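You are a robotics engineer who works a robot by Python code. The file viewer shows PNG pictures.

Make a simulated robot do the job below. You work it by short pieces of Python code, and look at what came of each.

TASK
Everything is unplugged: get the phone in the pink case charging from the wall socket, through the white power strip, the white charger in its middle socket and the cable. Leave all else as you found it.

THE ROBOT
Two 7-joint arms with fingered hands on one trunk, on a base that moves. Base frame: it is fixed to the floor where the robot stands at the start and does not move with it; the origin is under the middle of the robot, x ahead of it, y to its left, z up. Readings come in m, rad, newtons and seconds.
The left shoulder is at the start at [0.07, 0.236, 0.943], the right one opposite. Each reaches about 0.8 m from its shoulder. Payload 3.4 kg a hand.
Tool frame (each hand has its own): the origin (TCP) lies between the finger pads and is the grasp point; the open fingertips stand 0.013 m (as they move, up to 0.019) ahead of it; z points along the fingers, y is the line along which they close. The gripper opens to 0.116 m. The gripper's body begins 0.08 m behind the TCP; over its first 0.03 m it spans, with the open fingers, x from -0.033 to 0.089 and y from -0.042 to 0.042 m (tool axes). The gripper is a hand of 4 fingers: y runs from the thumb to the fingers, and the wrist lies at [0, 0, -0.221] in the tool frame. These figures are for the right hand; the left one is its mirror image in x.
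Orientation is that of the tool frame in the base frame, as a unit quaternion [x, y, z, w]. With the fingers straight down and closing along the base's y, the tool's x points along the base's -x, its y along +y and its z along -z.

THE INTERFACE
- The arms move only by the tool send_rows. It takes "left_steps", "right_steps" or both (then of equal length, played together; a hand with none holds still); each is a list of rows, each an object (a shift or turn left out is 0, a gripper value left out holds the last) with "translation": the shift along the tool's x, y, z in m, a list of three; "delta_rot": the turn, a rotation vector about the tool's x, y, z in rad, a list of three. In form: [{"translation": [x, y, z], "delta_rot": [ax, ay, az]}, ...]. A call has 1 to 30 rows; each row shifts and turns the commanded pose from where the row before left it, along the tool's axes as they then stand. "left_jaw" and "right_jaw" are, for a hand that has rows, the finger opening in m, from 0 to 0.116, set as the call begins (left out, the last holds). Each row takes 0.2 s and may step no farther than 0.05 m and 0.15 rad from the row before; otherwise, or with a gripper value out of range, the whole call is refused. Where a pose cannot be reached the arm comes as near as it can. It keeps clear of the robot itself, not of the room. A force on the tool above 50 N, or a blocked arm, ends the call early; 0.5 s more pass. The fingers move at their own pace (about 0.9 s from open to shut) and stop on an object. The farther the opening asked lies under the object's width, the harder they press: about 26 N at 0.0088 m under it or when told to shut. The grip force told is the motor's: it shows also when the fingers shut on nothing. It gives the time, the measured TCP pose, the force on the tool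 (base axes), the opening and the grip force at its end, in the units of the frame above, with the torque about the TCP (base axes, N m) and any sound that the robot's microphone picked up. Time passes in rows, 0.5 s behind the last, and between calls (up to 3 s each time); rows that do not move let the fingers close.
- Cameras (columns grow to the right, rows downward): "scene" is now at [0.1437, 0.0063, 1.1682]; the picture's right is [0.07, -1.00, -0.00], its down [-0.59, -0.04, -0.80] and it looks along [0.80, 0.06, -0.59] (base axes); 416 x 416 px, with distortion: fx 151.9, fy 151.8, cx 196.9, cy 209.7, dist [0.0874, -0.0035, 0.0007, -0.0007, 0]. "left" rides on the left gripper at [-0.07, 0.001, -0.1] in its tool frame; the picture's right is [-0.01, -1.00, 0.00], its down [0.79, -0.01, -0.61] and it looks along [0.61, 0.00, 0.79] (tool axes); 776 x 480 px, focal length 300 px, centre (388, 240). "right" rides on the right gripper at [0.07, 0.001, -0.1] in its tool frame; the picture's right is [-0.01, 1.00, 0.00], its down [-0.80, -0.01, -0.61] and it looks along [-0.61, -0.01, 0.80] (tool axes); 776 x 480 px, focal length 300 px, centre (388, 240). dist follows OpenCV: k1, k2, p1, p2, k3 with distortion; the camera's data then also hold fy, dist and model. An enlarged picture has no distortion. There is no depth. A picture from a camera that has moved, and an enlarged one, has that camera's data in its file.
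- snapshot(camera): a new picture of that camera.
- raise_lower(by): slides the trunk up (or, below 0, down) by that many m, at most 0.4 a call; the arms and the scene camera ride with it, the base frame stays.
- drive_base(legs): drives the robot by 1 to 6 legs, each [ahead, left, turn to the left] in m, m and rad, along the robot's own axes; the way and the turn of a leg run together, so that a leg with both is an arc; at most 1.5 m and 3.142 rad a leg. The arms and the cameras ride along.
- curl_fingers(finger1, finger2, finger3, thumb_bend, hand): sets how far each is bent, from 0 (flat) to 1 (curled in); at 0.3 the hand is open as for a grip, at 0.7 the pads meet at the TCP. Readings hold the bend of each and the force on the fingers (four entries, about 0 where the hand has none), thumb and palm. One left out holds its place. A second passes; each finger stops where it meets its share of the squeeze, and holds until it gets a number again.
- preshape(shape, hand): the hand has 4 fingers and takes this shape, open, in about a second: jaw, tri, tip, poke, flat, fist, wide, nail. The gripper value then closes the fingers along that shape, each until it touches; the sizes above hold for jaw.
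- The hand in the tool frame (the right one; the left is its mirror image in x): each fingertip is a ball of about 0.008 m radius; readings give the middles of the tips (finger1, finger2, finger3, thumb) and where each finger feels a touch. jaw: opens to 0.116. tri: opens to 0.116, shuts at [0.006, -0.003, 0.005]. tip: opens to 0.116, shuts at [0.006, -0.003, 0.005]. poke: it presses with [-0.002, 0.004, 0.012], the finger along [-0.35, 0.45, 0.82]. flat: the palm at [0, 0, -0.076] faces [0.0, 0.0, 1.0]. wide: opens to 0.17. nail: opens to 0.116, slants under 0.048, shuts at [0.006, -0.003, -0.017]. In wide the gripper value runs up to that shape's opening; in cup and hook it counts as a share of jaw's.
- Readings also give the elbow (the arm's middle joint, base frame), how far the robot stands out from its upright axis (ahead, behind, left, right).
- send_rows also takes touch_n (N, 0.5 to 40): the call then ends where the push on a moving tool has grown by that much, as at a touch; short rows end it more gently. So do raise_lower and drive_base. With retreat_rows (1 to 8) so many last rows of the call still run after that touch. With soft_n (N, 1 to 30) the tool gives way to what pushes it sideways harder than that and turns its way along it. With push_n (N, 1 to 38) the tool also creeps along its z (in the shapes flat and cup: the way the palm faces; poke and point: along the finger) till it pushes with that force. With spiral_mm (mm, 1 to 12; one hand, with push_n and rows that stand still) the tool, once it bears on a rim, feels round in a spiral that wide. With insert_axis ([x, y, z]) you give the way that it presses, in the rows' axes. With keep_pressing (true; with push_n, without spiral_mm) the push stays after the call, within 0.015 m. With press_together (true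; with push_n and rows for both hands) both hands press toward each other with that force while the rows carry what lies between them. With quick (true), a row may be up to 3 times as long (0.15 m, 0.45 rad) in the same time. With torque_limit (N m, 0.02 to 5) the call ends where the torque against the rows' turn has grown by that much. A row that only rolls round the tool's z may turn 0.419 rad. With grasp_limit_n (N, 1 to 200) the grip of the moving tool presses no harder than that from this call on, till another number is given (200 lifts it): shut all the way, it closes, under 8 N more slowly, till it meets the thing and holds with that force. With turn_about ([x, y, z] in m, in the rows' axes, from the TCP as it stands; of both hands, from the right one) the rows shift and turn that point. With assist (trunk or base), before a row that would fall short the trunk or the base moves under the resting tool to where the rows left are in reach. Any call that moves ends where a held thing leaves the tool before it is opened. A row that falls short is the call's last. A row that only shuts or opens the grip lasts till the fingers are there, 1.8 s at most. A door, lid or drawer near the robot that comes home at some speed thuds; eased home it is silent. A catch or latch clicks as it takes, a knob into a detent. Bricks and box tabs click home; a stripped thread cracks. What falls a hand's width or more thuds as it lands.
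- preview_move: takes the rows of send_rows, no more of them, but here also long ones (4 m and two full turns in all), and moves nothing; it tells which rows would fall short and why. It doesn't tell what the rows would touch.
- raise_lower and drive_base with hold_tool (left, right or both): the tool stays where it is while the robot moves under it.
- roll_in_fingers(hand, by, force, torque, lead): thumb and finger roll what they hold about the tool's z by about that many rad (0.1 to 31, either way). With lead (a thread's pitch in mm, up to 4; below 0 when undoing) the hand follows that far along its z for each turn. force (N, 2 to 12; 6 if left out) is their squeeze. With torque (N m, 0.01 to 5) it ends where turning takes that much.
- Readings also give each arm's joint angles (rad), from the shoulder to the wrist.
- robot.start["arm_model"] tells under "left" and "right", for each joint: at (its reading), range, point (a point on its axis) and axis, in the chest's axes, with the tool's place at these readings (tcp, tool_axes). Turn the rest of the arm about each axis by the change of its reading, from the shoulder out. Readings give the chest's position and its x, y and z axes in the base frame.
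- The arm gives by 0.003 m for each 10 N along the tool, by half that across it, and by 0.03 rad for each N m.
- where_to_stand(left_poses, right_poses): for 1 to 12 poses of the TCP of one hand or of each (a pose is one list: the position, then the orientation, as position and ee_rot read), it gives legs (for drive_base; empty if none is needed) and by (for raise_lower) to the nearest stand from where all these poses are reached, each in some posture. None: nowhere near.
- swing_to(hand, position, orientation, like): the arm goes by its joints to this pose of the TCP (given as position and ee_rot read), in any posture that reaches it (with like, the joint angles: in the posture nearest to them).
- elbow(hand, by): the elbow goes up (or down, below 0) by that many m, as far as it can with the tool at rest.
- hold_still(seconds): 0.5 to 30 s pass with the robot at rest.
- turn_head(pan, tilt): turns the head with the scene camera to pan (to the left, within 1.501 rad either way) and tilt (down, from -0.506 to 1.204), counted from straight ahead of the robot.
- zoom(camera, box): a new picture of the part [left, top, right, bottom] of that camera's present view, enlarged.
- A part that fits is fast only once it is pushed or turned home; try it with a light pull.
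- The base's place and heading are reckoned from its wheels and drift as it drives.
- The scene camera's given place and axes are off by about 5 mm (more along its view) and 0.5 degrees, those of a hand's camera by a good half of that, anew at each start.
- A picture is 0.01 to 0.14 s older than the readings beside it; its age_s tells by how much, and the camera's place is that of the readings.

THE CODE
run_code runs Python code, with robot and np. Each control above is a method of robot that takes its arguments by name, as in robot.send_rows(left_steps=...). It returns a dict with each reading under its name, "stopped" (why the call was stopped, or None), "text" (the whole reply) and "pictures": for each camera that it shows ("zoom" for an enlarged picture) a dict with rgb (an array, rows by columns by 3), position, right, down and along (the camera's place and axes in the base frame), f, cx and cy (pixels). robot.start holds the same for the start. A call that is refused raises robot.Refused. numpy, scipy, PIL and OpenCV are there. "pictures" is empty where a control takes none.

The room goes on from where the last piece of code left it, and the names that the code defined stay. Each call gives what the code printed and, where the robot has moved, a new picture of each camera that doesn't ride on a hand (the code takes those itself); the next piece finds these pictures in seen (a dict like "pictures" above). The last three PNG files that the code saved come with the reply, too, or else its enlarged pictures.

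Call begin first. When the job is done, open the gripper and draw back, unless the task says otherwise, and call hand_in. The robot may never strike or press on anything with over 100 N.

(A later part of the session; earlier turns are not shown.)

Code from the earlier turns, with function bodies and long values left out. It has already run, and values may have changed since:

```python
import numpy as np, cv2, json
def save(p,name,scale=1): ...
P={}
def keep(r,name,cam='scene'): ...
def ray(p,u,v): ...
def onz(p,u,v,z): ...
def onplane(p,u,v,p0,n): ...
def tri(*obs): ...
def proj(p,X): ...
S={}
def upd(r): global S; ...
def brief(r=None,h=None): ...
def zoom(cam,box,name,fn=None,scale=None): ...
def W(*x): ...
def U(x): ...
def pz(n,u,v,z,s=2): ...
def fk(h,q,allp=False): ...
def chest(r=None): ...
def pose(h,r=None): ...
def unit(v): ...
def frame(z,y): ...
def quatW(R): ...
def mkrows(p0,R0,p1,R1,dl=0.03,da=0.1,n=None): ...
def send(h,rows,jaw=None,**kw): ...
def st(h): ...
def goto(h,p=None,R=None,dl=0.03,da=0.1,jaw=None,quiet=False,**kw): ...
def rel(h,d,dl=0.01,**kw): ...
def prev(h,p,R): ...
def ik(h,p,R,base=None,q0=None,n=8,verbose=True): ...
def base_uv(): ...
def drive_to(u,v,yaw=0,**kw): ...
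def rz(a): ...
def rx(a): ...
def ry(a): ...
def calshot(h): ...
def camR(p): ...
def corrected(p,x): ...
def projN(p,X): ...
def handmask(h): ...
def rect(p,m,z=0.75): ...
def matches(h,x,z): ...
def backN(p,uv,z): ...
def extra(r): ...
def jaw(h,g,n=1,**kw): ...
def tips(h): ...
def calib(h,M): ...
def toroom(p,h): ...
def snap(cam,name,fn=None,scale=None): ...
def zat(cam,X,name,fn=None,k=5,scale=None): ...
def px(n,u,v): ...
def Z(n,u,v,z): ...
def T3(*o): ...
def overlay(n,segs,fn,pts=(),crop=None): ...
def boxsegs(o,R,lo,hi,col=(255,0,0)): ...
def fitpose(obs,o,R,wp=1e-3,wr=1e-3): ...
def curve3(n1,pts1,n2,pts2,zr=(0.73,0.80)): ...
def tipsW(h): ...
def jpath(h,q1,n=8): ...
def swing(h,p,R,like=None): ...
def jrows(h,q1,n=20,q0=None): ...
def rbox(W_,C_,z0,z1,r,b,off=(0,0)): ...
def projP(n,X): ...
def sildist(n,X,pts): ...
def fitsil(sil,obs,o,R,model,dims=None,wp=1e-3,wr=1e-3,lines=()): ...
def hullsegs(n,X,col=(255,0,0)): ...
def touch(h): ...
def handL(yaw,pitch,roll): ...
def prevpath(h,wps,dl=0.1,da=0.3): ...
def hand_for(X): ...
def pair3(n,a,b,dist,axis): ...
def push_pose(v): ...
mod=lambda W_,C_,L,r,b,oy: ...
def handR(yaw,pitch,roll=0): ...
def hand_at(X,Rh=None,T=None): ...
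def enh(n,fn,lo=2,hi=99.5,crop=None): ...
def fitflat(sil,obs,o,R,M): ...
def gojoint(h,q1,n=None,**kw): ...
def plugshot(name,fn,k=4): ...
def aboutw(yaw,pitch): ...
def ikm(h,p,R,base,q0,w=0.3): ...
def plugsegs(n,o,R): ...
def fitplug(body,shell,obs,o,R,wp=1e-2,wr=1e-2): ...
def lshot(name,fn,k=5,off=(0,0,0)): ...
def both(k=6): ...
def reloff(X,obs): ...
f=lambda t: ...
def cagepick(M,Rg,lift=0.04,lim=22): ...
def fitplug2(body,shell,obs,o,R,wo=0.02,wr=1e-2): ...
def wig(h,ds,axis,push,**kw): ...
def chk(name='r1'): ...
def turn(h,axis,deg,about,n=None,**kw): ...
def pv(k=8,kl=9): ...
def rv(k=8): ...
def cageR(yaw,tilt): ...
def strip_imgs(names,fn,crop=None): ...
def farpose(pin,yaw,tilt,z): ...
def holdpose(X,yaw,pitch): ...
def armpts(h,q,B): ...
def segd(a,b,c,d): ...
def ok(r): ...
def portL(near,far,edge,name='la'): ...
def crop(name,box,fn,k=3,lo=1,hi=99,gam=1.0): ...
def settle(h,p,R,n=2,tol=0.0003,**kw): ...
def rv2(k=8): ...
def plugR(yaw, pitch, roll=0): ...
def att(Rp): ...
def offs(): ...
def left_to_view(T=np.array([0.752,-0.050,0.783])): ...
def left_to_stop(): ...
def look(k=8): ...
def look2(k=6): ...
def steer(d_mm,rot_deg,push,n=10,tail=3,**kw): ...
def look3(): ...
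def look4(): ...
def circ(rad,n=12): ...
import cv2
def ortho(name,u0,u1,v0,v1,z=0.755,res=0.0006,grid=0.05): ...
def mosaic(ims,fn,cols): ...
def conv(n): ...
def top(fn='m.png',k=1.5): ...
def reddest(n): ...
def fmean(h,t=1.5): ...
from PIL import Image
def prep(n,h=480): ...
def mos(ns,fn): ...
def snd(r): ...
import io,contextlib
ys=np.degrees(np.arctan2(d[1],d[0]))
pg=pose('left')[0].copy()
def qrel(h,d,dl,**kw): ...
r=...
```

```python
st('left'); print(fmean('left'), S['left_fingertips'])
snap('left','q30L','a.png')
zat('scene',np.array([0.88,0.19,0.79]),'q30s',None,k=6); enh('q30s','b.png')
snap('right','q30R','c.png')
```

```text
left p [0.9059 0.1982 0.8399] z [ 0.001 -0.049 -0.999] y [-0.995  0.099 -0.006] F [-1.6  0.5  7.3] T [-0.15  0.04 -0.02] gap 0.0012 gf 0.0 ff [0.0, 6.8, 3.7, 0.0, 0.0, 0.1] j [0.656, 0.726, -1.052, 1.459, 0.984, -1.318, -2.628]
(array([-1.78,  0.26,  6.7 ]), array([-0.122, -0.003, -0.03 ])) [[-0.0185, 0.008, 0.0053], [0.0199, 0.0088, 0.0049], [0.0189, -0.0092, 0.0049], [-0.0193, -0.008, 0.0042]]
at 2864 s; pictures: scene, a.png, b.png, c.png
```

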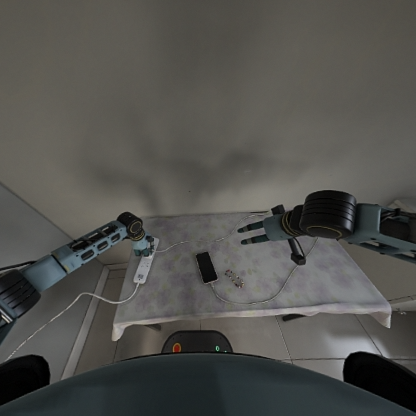

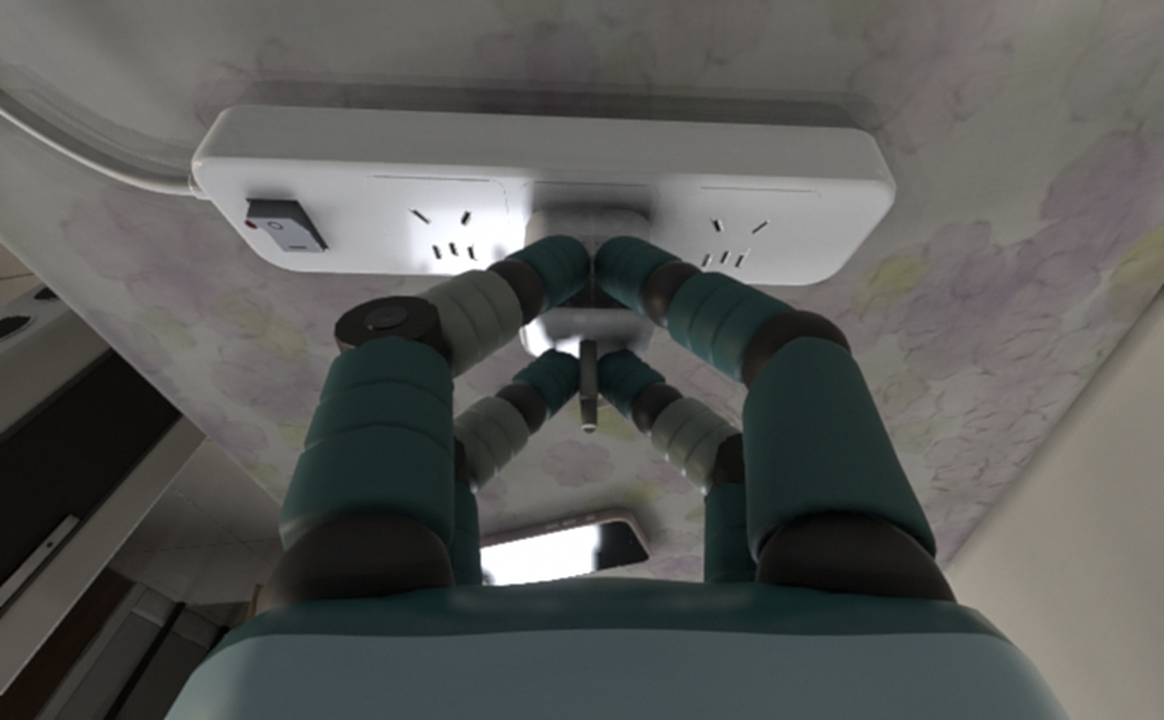

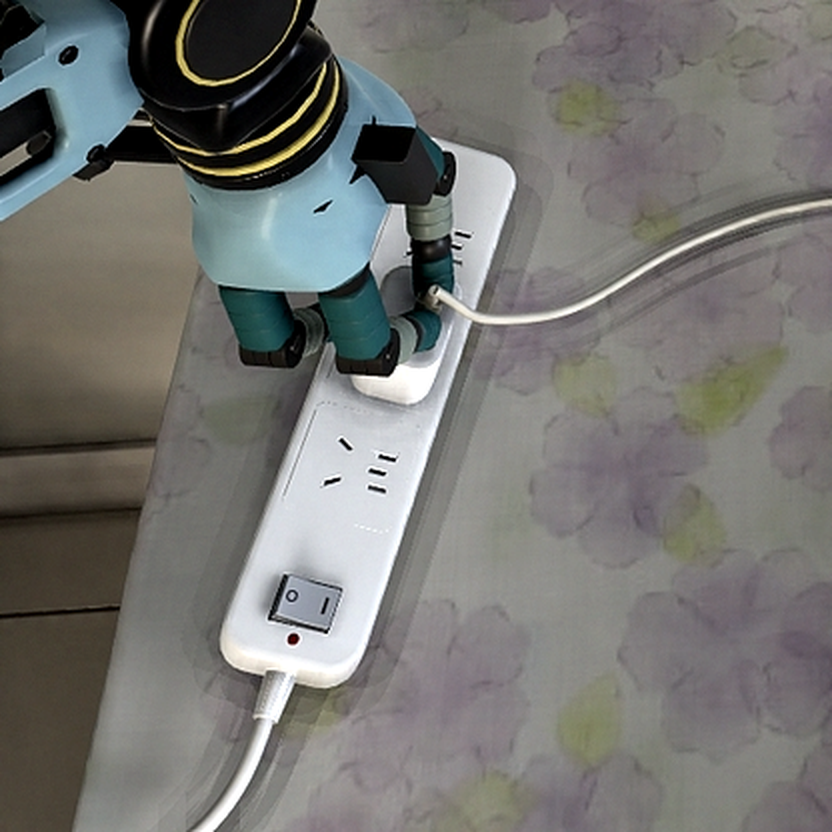

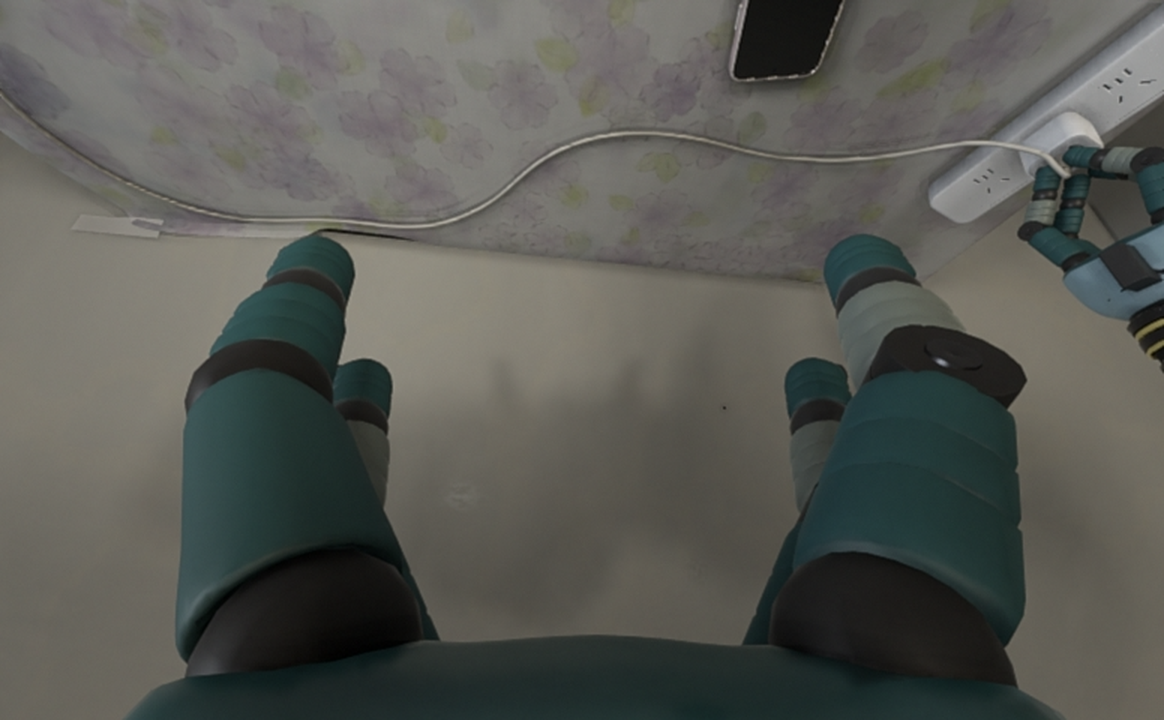

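```python
pg=pose('left')[0].copy()
for i in range(6):
    r=qrel('left',[0,0,0.0008],0.0008); F,T=fmean('left'); p=pose('left')[0]
    print(i,np.round((p-pg)*1000,2),np.round(F,1),r['stopped'],snd(r),S['left_finger forces'])
    if F[2]<2.0 or r['stopped']: break
side=np.array([-np.sin(np.radians(ys)),np.cos(np.radians(ys)),0])
for i in range(4):
    r=qrel('left',side*0.003,0.001,touch_n=4); F,T=fmean('left'); p=pose('left')[0]
    print(i,np.round((p-pg)*1000,2),np.round(F,1),r['stopped'],snd(r),S['left_finger forces'])
    if np.linalg.norm(F)>4 or r['stopped']: break
snap('left','q31L','a.png')
zat('scene',np.array([0.88,0.19,0.79]),'q31s',None,k=6); enh('q31s','b.png')
```

```text
0 [-0.04  0.2  -0.3 ] [-1.7  0.3  4.6] None [] [0.0, 6.7, 5.8, 0.0, 0.1, 0.0]
1 [-0.14  0.18  0.5 ] [-0.4  1.3  2.6] None [] [0.1, 5.8, 7.3, 0.0, 0.0, 0.1]
2 [ 0.04  0.31 -0.9 ] [0.8 0.6 2.2] None [] [0.1, 6.4, 7.4, 0.1, 0.0, 0.0]
3 [-0.21  1.08 -1.2 ] [ 0.5  0.4 -2.4] None [] [0.0, 5.9, 5.7, 0.0, 0.0, 0.1]
0 [ 0.05  1.84 -1.3 ] [ 0.3 -0.4 -1.9] None [] [0.0, 7.2, 7.2, 0.0, 0.0, 0.0]
1 [-0.4   5.73 -1.9 ] [-0.7 -0.4 -1.6] None [] [0.1, 7.3, 7.7, 0.0, 0.0, 0.1]
2 [-0.28  9.83 -1.9 ] [-0.4  0.1 -2.4] None [] [0.0, 8.0, 8.1, 0.1, 0.0, 0.0]
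3 [ 1.18 12.25 -2.2 ] [-0.3 -0.2 -1.7] None [] [0.0, 8.7, 8.6, 0.0, 0.1, 0.0]
at 2882 s; pictures: scene, a.png, b.png
```

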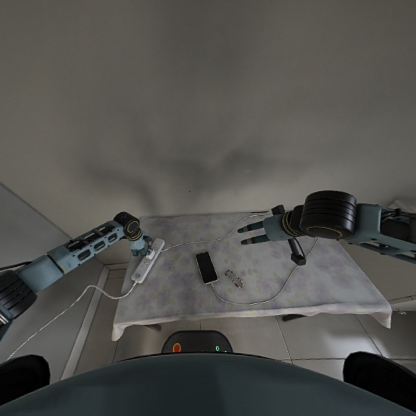

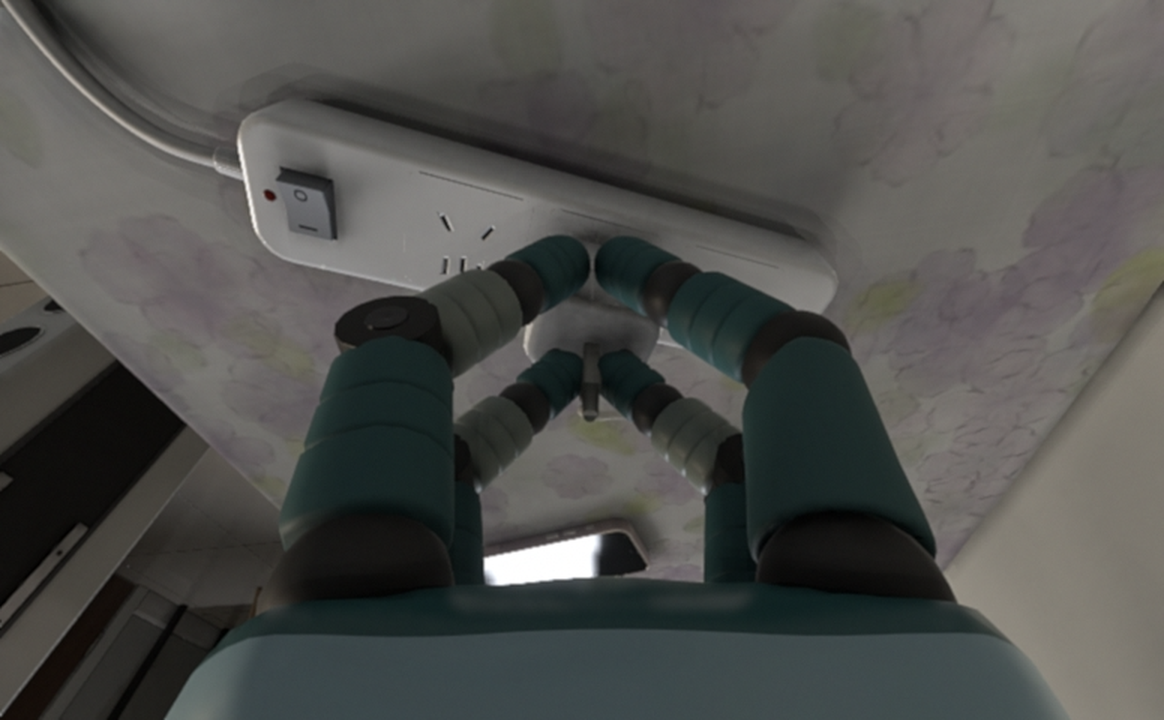

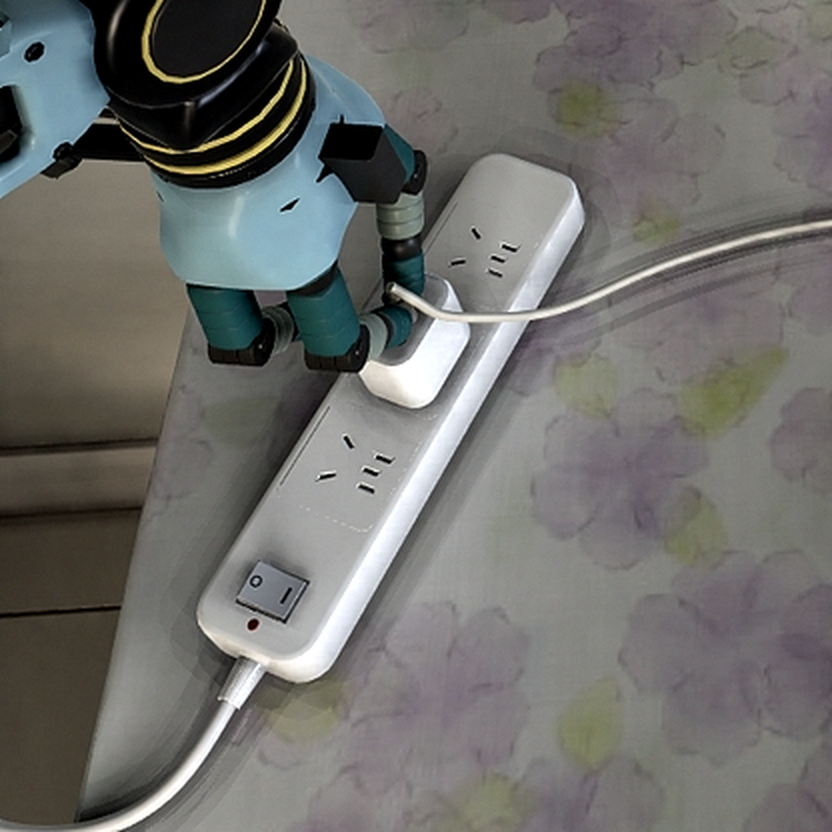

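```python
for i in range(8):
    r=qrel('left',[0,0,-0.0008],0.0008); F,T=fmean('left'); p=pose('left')[0]
    print(i,np.round((p-pg)*1000,2),np.round(F,1),r['stopped'],snd(r),S['left_finger forces'])
    if F[2]>0.8 or r['stopped']: break
zat('scene',np.array([0.88,0.19,0.79]),'q32s',None,k=6); enh('q32s','a.png')
r=jaw('left',0.028,6); print(snd(r)); st('left')
snap('left','q32L','b.png')
zat('scene',np.array([0.88,0.19,0.79]),'q33s',None,k=6); enh('q33s','c.png')
```

```text
0 [ 1.22 12.05 -2.7 ] [-0.1  1.   0.4] None [] [0.1, 8.6, 8.8, 0.0, 0.1, 0.0]
1 [ 1.22 12.05 -2.6 ] [-0.3  0.   0.5] None [] [0.0, 8.2, 8.5, 0.0, 0.0, 0.0]
2 [ 0.73 12.47 -3.  ] [-0.2  1.3  3.5] None [] [0.0, 9.3, 9.0, 0.1, 0.0, 0.0]
  >> stops so far: 1, the hardest at 69 N
[]
left p [0.9072 0.2104 0.8354] z [ 0.005 -0.045 -0.999] y [-0.995  0.096 -0.009] F [-0.5 -0.4 -1.4] T [ 0.03 -0.03 -0.04] gap 0.0288 gf 0.0 ff [0.0, 0.0, 0.1, 0.1, 0.1, 0.1] j [0.651, 0.744, -1.047, 1.447, 0.991, -1.304, -2.653]
at 2890 s; pictures: scene, a.png, b.png, c.png
```

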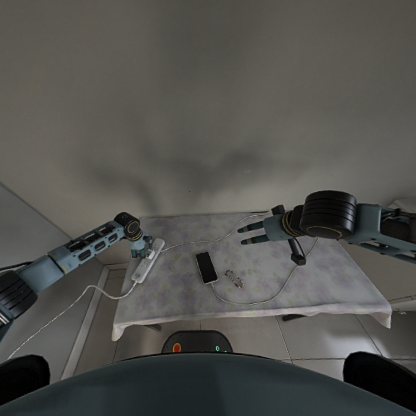

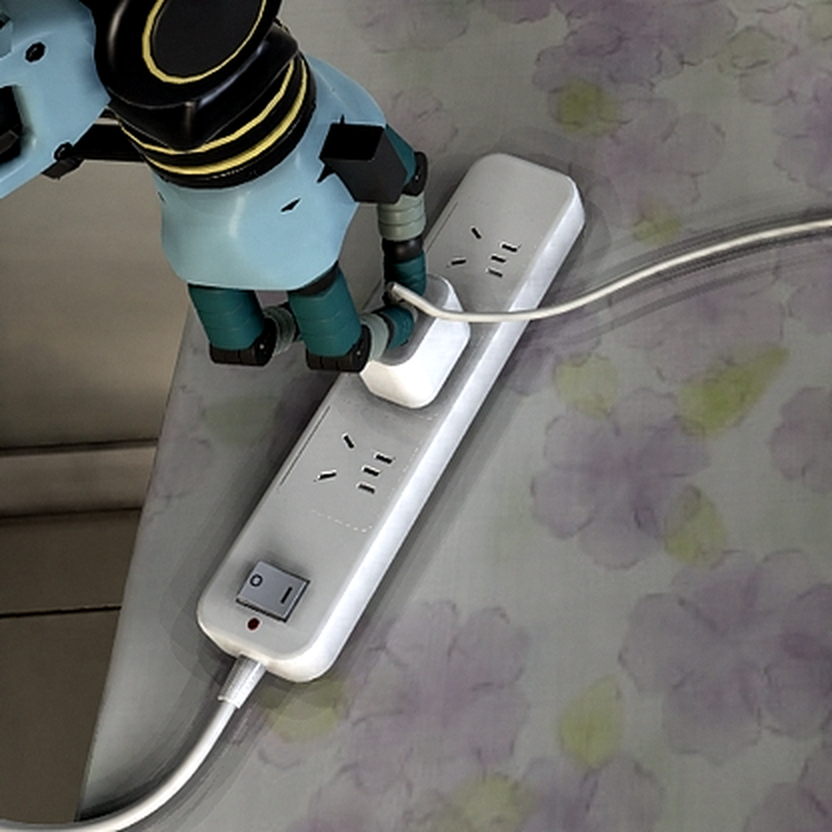

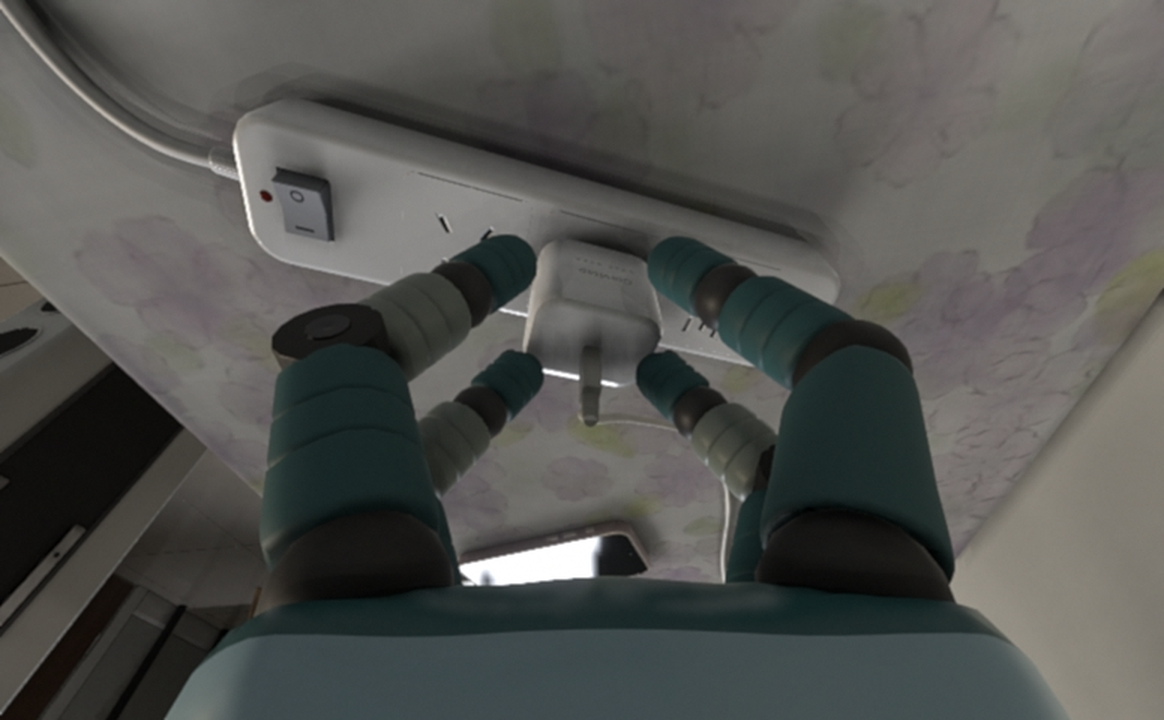

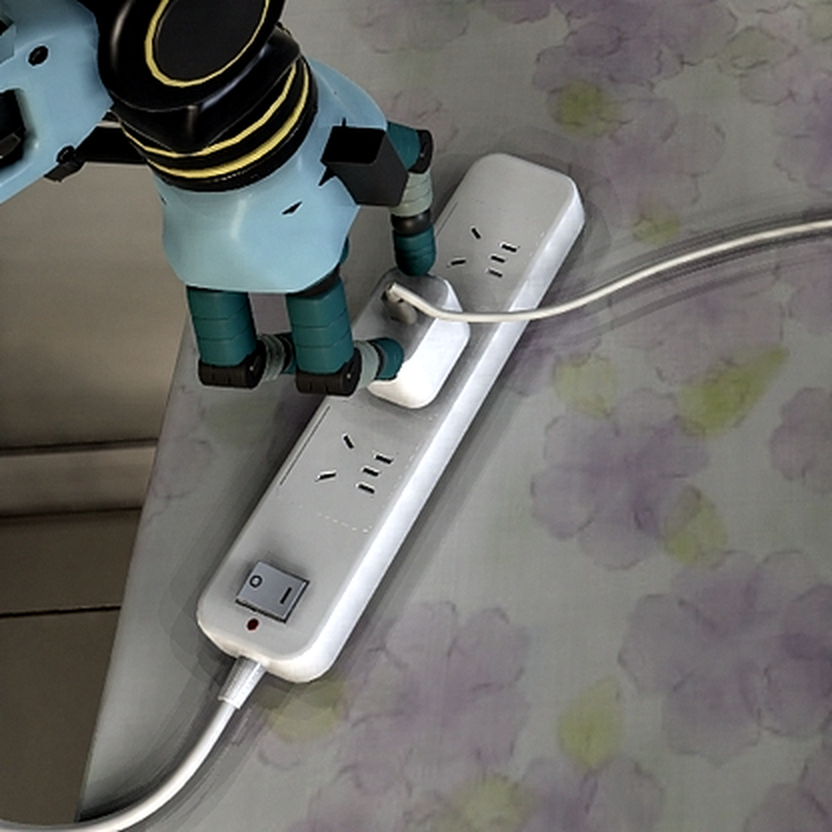

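```python
r=rel('left',np.array([0,0,0.06]),dl=0.006,touch_n=3)
zat('left',np.array([0.904,0.19,0.83]),'q34','c.png',k=4); enh('q34','c.png')
p,R=np.array([0.80,0.21,0.89]),handL(-20,74,180)
prevpath('left',[(np.array([0.87,0.21,0.91]),handL(-60,82,180)),(p,R)])
r=goto('left',np.array([0.87,0.21,0.91]),handL(-60,82,180),dl=0.015,da=0.08,jaw=0.085)
r=goto('left',p,R,dl=0.015,da=0.08)
snap('left','q35L','a.png')
zat('scene',np.array([0.88,0.19,0.79]),'q35s',None,k=5); enh('q35s','b.png')
```

```text
>> stops so far: 1, the hardest at 69 N
left p [0.9065 0.208  0.8949] z [ 0.006 -0.046 -0.999] y [-0.995  0.096 -0.011] F [ 0.2 -0.6  0.7] T [-0.    0.02 -0.01] gap 0.0288 gf 0.1 ff [0.0, 0.1, 0.0, 0.0, 0.0, 0.1] j [0.702, 0.82, -1.002, 1.611, 1.047, -1.436, -2.595]
6 every row is in reach
  >> stops so far: 1, the hardest at 69 N
left p [0.8706 0.2123 0.9113] z [ 0.065 -0.122 -0.99 ] y [-0.868 -0.496  0.004] F [ 0.1 -0.8 -0.1] T [ 0.02 -0.02 -0.01] gap 0.0854 gf 0.0 ff [0.0, 0.1, 0.0, 0.0, 0.0, 0.0] j [0.52, 0.983, -0.866, 1.854, 1.066, -1.356, -1.939]
   err [0.0006 0.0023 0.0013] [-0.001  0.004 -0.004]
  >> stops so far: 1, the hardest at 69 N
left p [0.8011 0.2092 0.8906] z [ 0.263 -0.095 -0.96 ] y [-0.335 -0.942  0.002] F [-0.2  0.7 -0.9] T [ 0.02 -0.01  0.01] gap 0.0854 gf 0.0 ff [0.0, 0.0, 0.1, 0.1, 0.0, 0.0] j [0.138, 1.19, -0.794, 2.201, 0.703, -1.093, -0.962]
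   err [ 0.0011 -0.0008  0.0006] [-0.003 -0.003  0.007]
at 2897 s; pictures: scene, c.png, a.png, b.png
```

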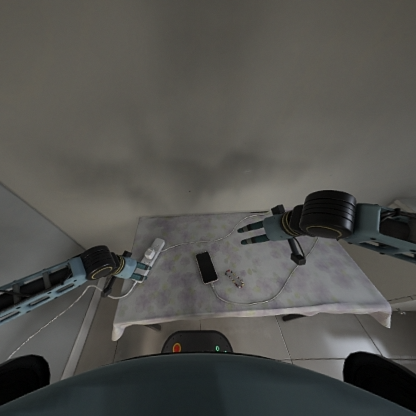

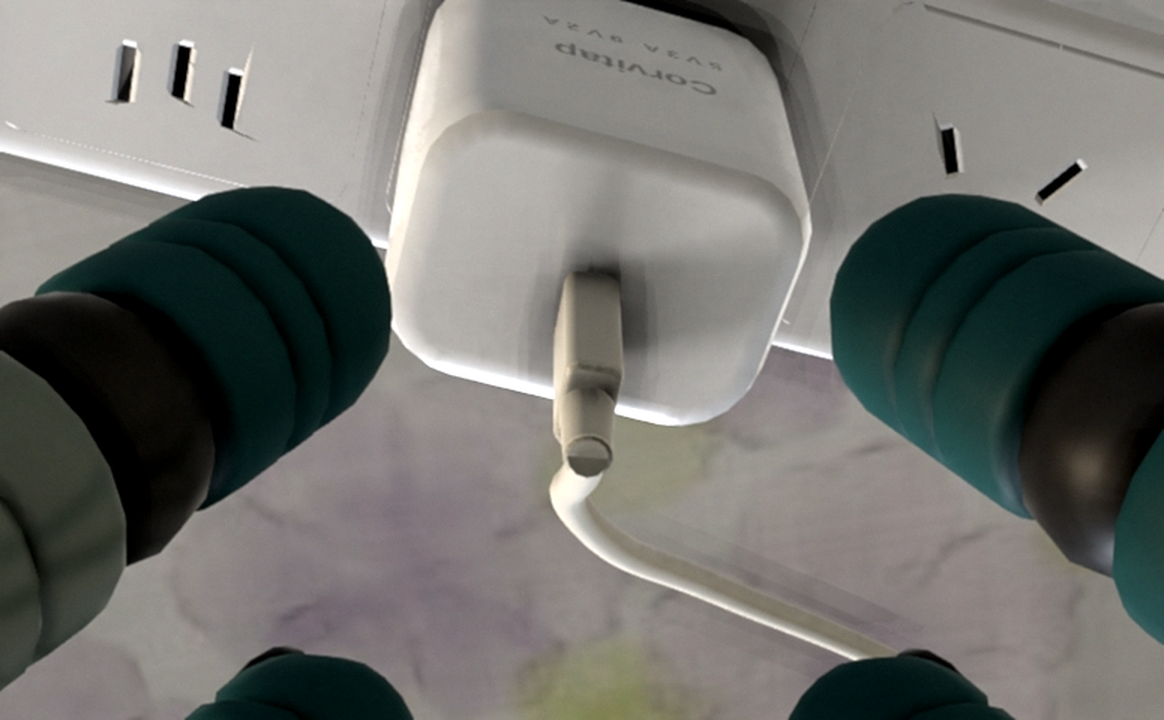

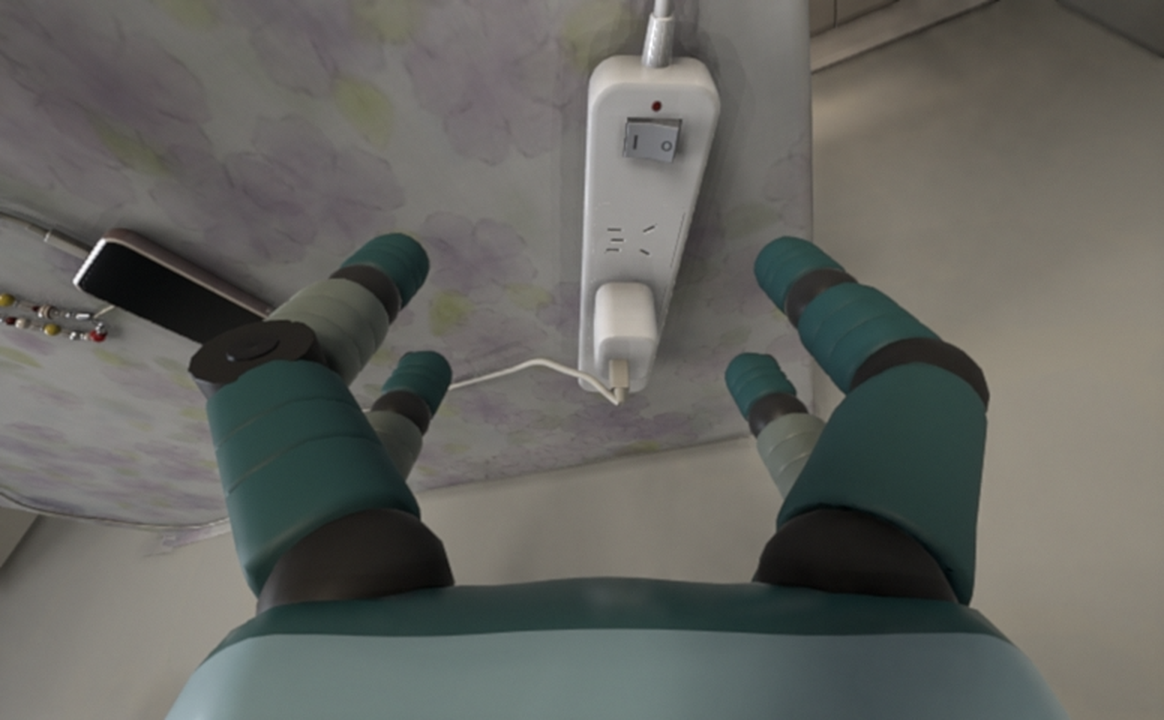

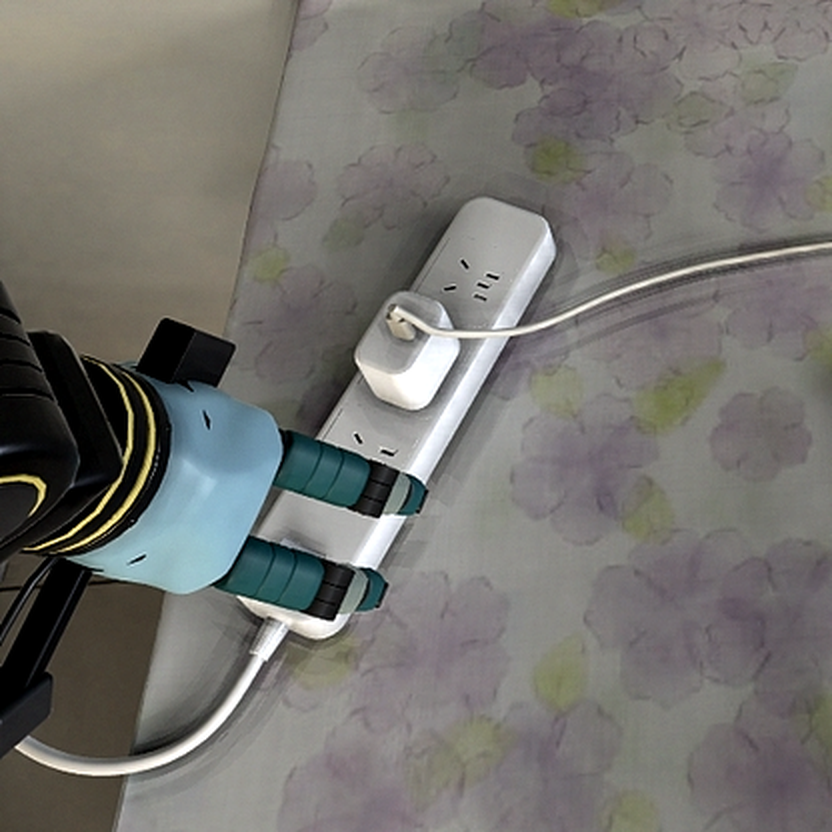

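```python
zt=0.781
a1,a2,b1,b2=[Z('q35L',u,v,0.779) for u,v in [(590,100),(582,280),(719,105),(670,290)]]
d=(a2+b2-a1-b1); yn=np.degrees(np.arctan2(d[1],d[0])); print('yaw now',yn, 'width',np.linalg.norm(a1-b1))
lampN=Z('q35L',656,105,0.782); endN=Z('q35L',657,74,0.779); midN=(a1+b1)/2
print('lamp',lampN,'end',endN,'mid',midN)
lamp0=Z('q25L',346,212,0.782); print('lamp before',lamp0,'yaw',ys)
c0=(Z('q25L',322,180,0.779)+Z('q25L',788,182,0.779)+Z('q25L',345,245,0.779)+Z('q25L',772,245,0.779))/4; print('centre before',c0)
print('table edge now',Z('q35L',812,60,0.751),Z('q35L',812,400,0.751))
mos(['l1','l2','sw1_full','s2'],'a.png')
```

```text
yaw now -20.720974042628473 width 0.05159642259891615
lamp [0.798  0.2379 0.782 ] end [0.7884 0.2405 0.779 ] mid [0.7983 0.2376 0.779 ]
lamp before [0.7878 0.1989 0.782 ] yaw -5.819224645706039
centre before [0.8887 0.1868 0.779 ]
table edge now [0.8159 0.3045 0.751 ] [1.1148 0.3229 0.751 ]
at 2897 s; pictures: a.png
```

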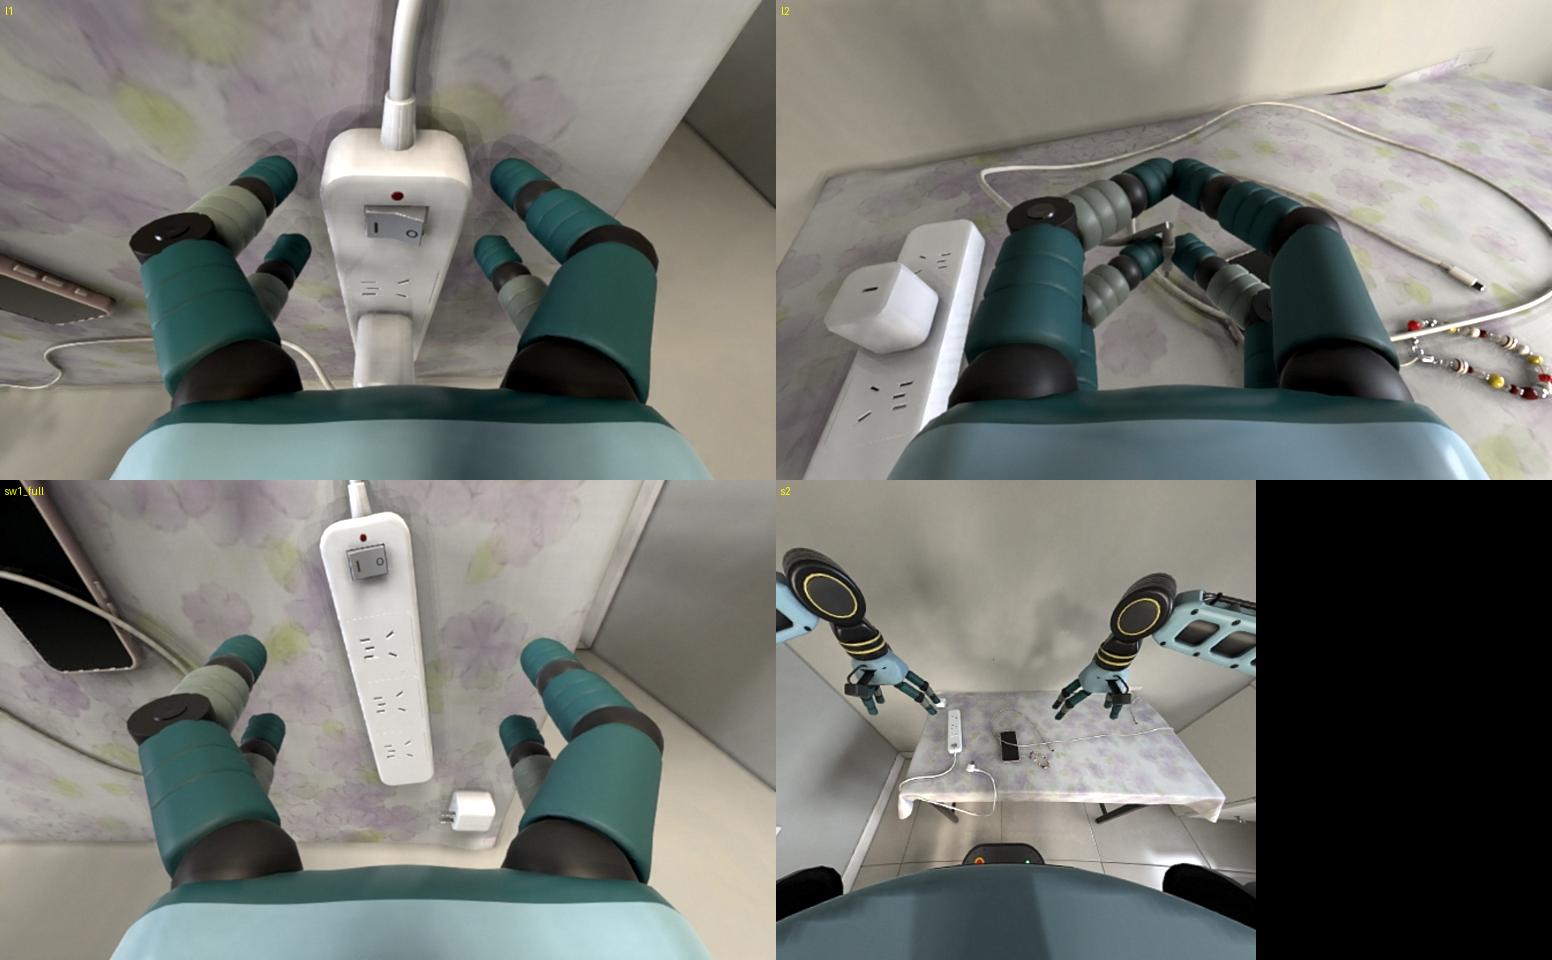

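```python
s=P['sw1_full']['s']; print(s)
def Zs(u,v,z): return Z('sw1_full',u*s,(v-480)*s,z)
a1,a2,b1,b2=Zs(321,548,0.779),Zs(378,775,0.779),Zs(409,535,0.779),Zs(434,772,0.779)
d=(a2+b2-a1-b1); y0=np.degrees(np.arctan2(d[1],d[0]))
t1,t2=Zs(660,485,0.751),Zs(505,810,0.751); dt=t2-t1; yt=np.degrees(np.arctan2(dt[1],dt[0]))
l0=Zs(363,538,0.782); print('start yaw',y0,'table',yt,'lamp',l0,t1,t2)
fl0=Zs(216,612,0.751); print('flower',fl0)
fl1=Z('q24L',343,185,0.751); print('flower now',fl1, 'table edge q24L',Z('q24L',868,20,0.751),Z('q24L',790,350,0.751))
```

```text
1.5
start yaw 9.733334591339073 table -2.6853322094405234 lamp [0.8488 0.1028 0.782 ] [0.8227 0.2789 0.751 ] [1.1372 0.2642 0.751 ]
flower [ 0.9007 -0.0105  0.751 ]
flower now [0.883  0.0253 0.751 ] table edge q24L [0.8339 0.3051 0.751 ] [1.0588 0.3212 0.751 ]
at 2897 s; pictures: none, as the robot has not moved
```

```python
dn=np.array([np.cos(np.radians(yn)),np.sin(np.radians(yn)),0])
pg=lampN+0.027*dn; pg[2]=0.7725
R=handL(yn,74,180)
r=goto('left',pg+np.array([0,0,0.045]),R,dl=0.01,jaw=0.08,touch_n=4)
r=goto('left',pg,R,dl=0.005,touch_n=3)
snap('left','q36L','a.png')
```

```text
>> stops so far: 1, the hardest at 69 N
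left p [0.8226 0.2288 0.8175] z [ 0.258 -0.093 -0.962] y [-0.352 -0.936 -0.004] F [0.6 0.1 0.3] T [-0.    0.01 -0.01] gap 0.0787 gf 0.0 ff [0.0, 0.1, 0.1, 0.0, 0.0, 0.0] j [0.152, 1.045, -0.862, 1.902, 0.672, -0.953, -1.119]
   err [-0.0007  0.0004  0.    ] [ 0.004 -0.     0.002]
  >> stops so far: 1, the hardest at 69 N
left p [0.8229 0.2302 0.7716] z [ 0.253 -0.104 -0.962] y [-0.361 -0.933  0.006] F [ 0.4 -0.5  0.3] T [-0.01 -0.03  0.03] gap 0.0787 gf 0.0 ff [0.1, 0.0, 0.0, 0.0, 0.0, 0.0] j [0.152, 0.949, -0.902, 1.731, 0.642, -0.855, -1.18]
   err [-0.0003  0.0018 -0.0009] [-0.005  0.004 -0.008]
at 2903 s; pictures: scene, a.png
```

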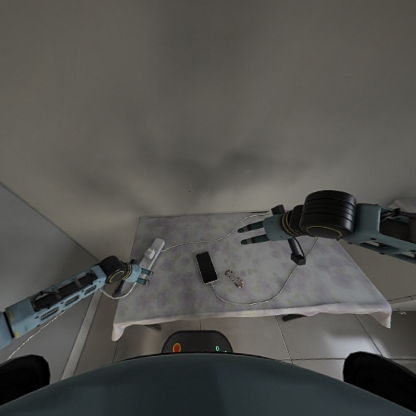

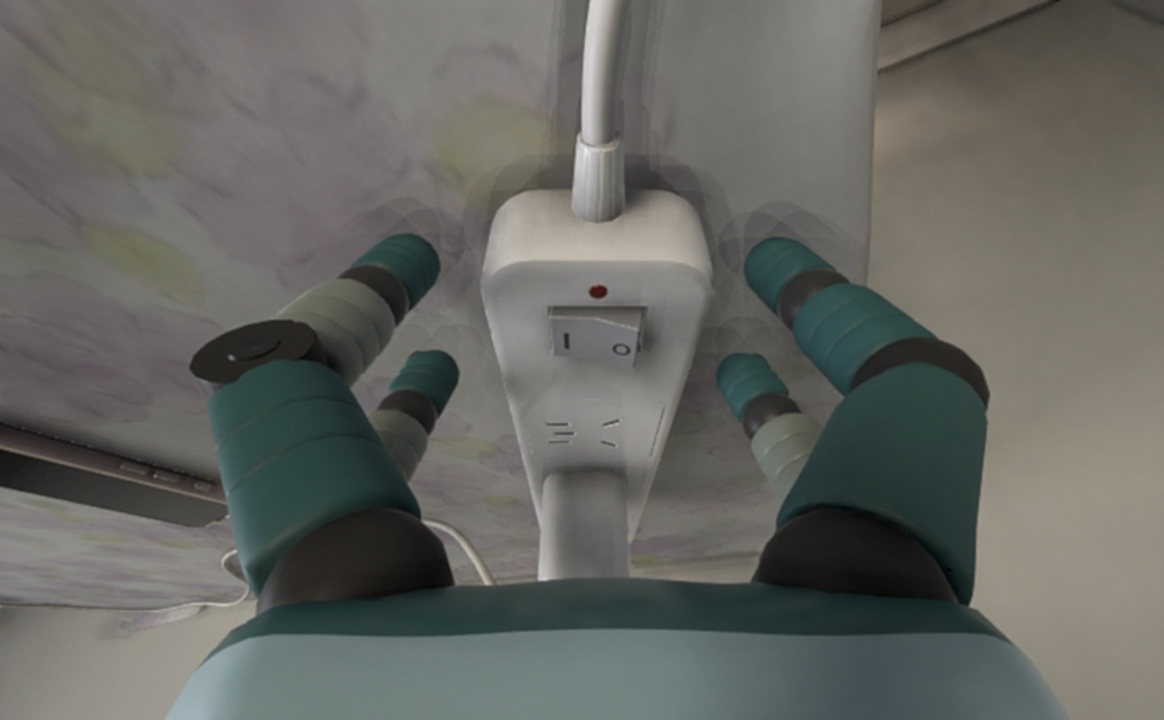

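```python
r=jaw('left',0.04,7,grasp_limit_n=10); st('left')
yt_=-2.0
dt_=np.array([np.cos(np.radians(yt_)),np.sin(np.radians(yt_)),0])
pt=np.array([0.794,0.186,0])+0.027*dt_; pt[2]=pose('left')[0][2]
r=goto('left',pt,handL(yt_,74,180),dl=0.003,da=0.02,touch_n=6); print(snd(r),fmean('left'))
snap('left','q37L','a.png')
snap('scene','q37s','b.png',scale=2)
```

```text
>> stops so far: 1, the hardest at 69 N
left p [0.8221 0.2286 0.7712] z [ 0.253 -0.104 -0.962] y [-0.359 -0.933  0.006] F [0.3 0.6 0.2] T [-0.02 -0.01 -0.01] gap 0.0489 gf 9.9 ff [9.5, 8.8, 8.9, 0.0, 9.9, 0.0] j [0.152, 0.948, -0.902, 1.73, 0.644, -0.853, -1.182]
  >> stops so far: 1, the hardest at 69 N
left p [0.8216 0.1859 0.7717] z [ 0.279 -0.007 -0.96 ] y [-0.04  -0.999 -0.005] F [-0.2 -0.5 -0.3] T [-0.03  0.01 -0.04] gap 0.0489 gf 10.5 ff [9.3, 9.2, 8.7, 0.0, 10.1, 0.0] j [0.101, 0.771, -0.857, 1.766, 0.372, -1.058, -0.749]
   err [0.0006 0.0008 0.0005] [ 0.005 -0.003 -0.005]
[] (array([-0.08,  0.39,  0.2 ]), array([-0.028, -0.016, -0.06 ]))
at 2911 s; pictures: scene, a.png, b.png
```

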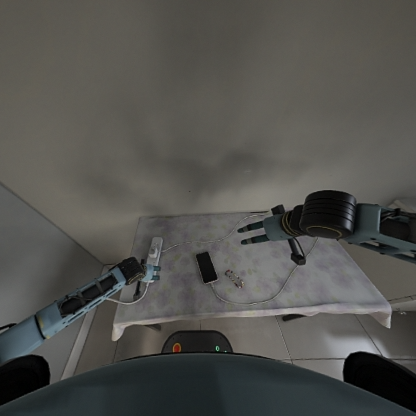

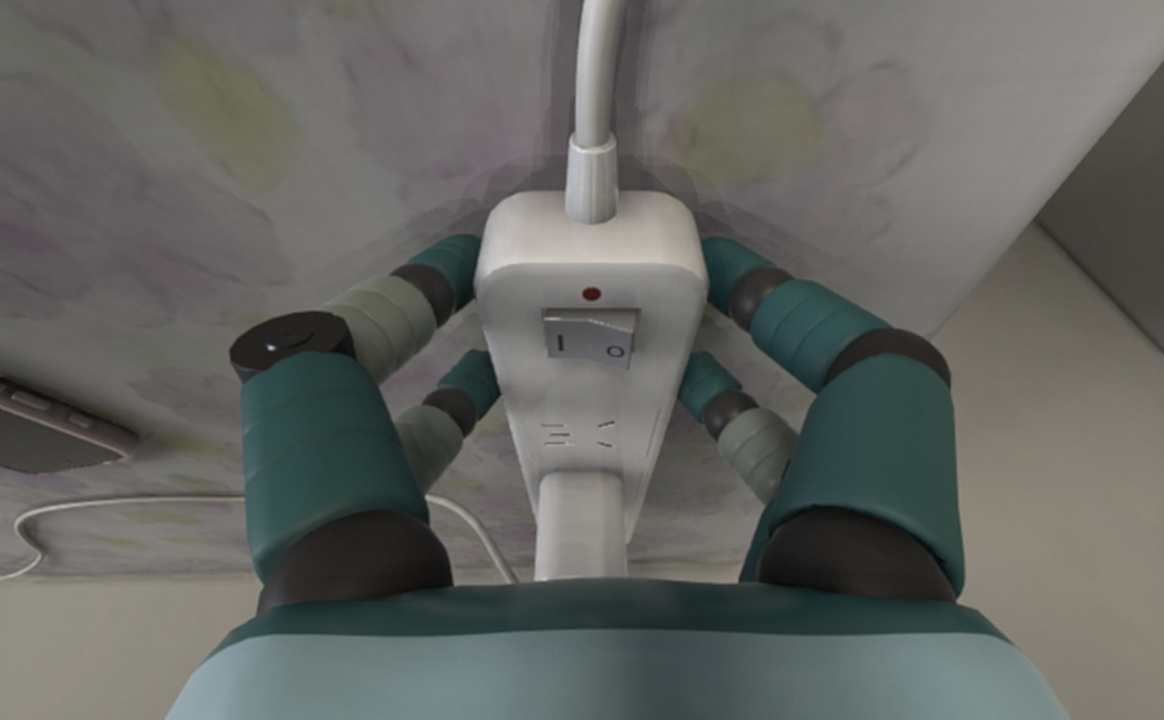

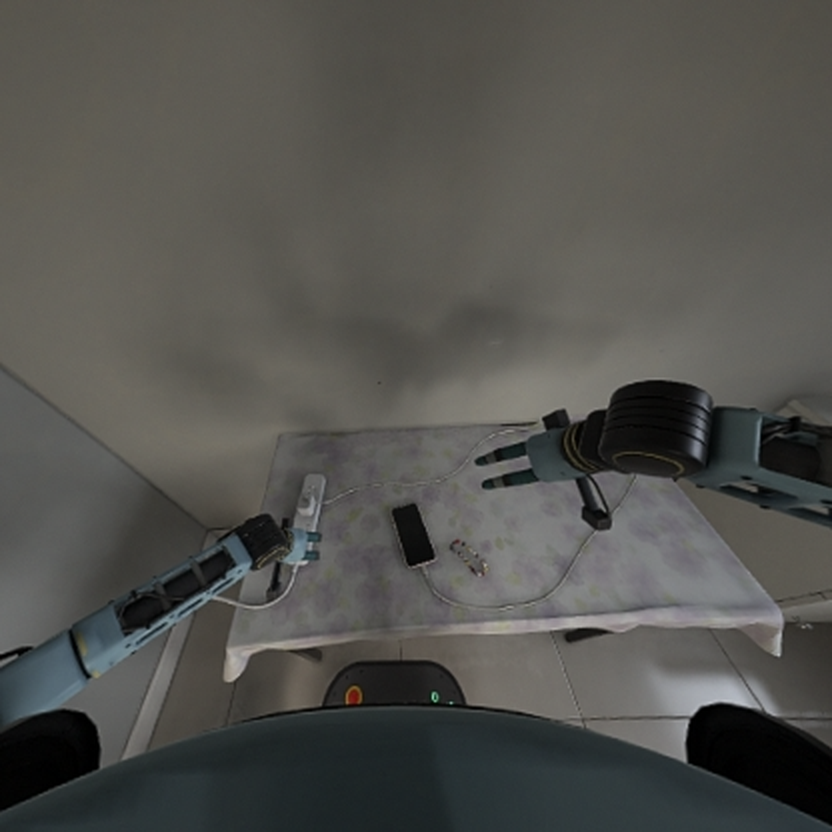

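```python
r=robot.hold_still(seconds=20); upd(r); st('left')
r=jaw('left',0.08,6)
snap('left','q38a',None)
r=robot.hold_still(seconds=15); upd(r)
snap('left','q38b','a.png')
def lamp_px(nm):
    a=P[nm]['rgb'].astype(float); m=(a[...,0]-np.maximum(a[...,1],a[...,2]))
    m=cv2.GaussianBlur(m,(0,0),2); y,x=np.unravel_index(np.argmax(m),m.shape)
    w=np.clip(m[y-10:y+11,x-10:x+11]-0.5*m[y,x],0,None); yy,xx=np.mgrid[-10:11,-10:11]
    return (x+(w*xx).sum()/w.sum())*P[nm]['s'],(y+(w*yy).sum()/w.sum())*P[nm]['s']
import cv2
for nm in ['q37L','q38a','q38b']:
    u_,v_=lamp_px(nm); print(nm,round(u_,1),round(v_,1),Z(nm,u_,v_,0.782))
```

```text
left p [0.8216 0.186  0.7716] z [ 0.279 -0.007 -0.96 ] y [-0.04  -0.999 -0.005] F [0.6 0.  0.2] T [-0.06  0.02 -0.05] gap 0.0489 gf 9.6 ff [9.2, 9.1, 8.7, 0.0, 10.1, 0.0] j [0.101, 0.771, -0.857, 1.766, 0.374, -1.056, -0.75]
  >> stops so far: 1, the hardest at 69 N
q37L 590.5 292.7 [0.796 0.187 0.782]
q38a 594.7 287.8 [0.7933 0.1873 0.782 ]
q38b 594.6 287.7 [0.7933 0.1874 0.782 ]
at 2948 s; pictures: scene, a.png
```

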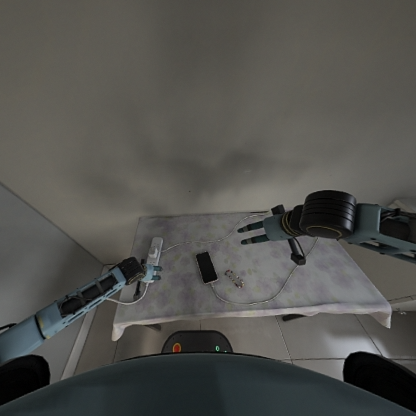

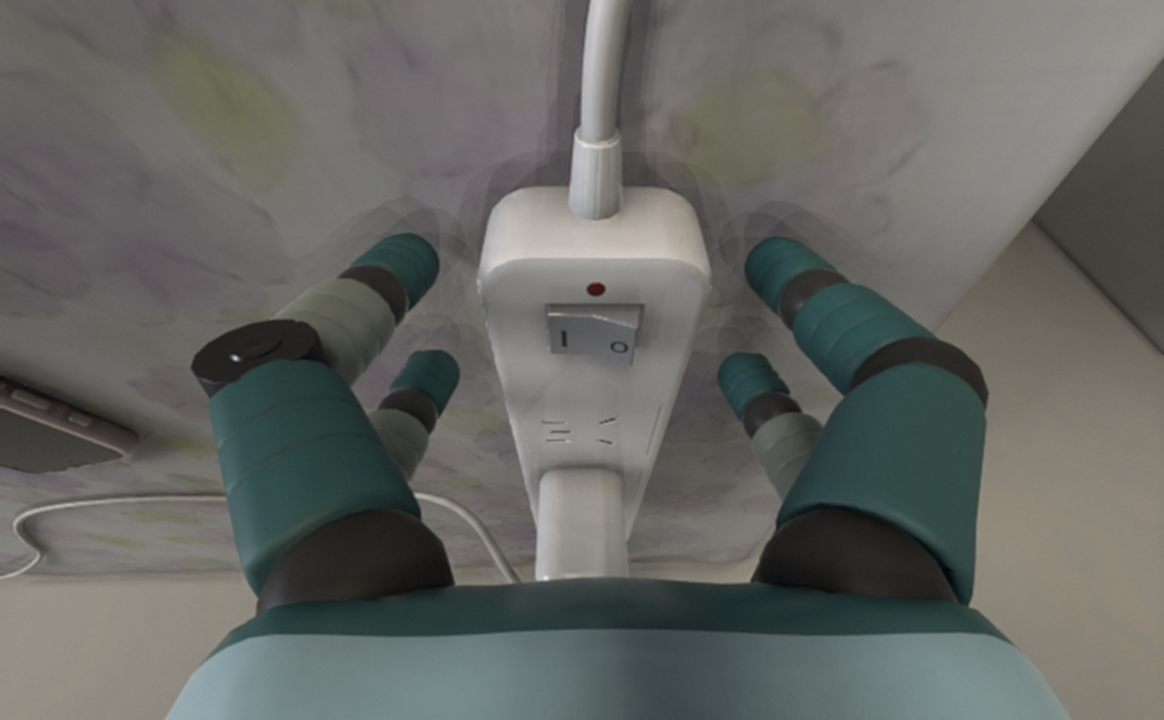

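```python
zat('left',np.array([0.808,0.187,0.783]),'q39',None,k=5); enh('q39','a.png')
a=P['m0']['rgb']; im=Image.fromarray(a).crop((391-78,280-48,391+78,280+48)).resize((1164,720),Image.BICUBIC); im.save('b.png')
a=P['sw1']['rgb']; Image.fromarray(a).resize((1164,720),Image.BICUBIC).save('c.png')
```

```text
at 2948 s; pictures: a.png, b.png, c.png
```

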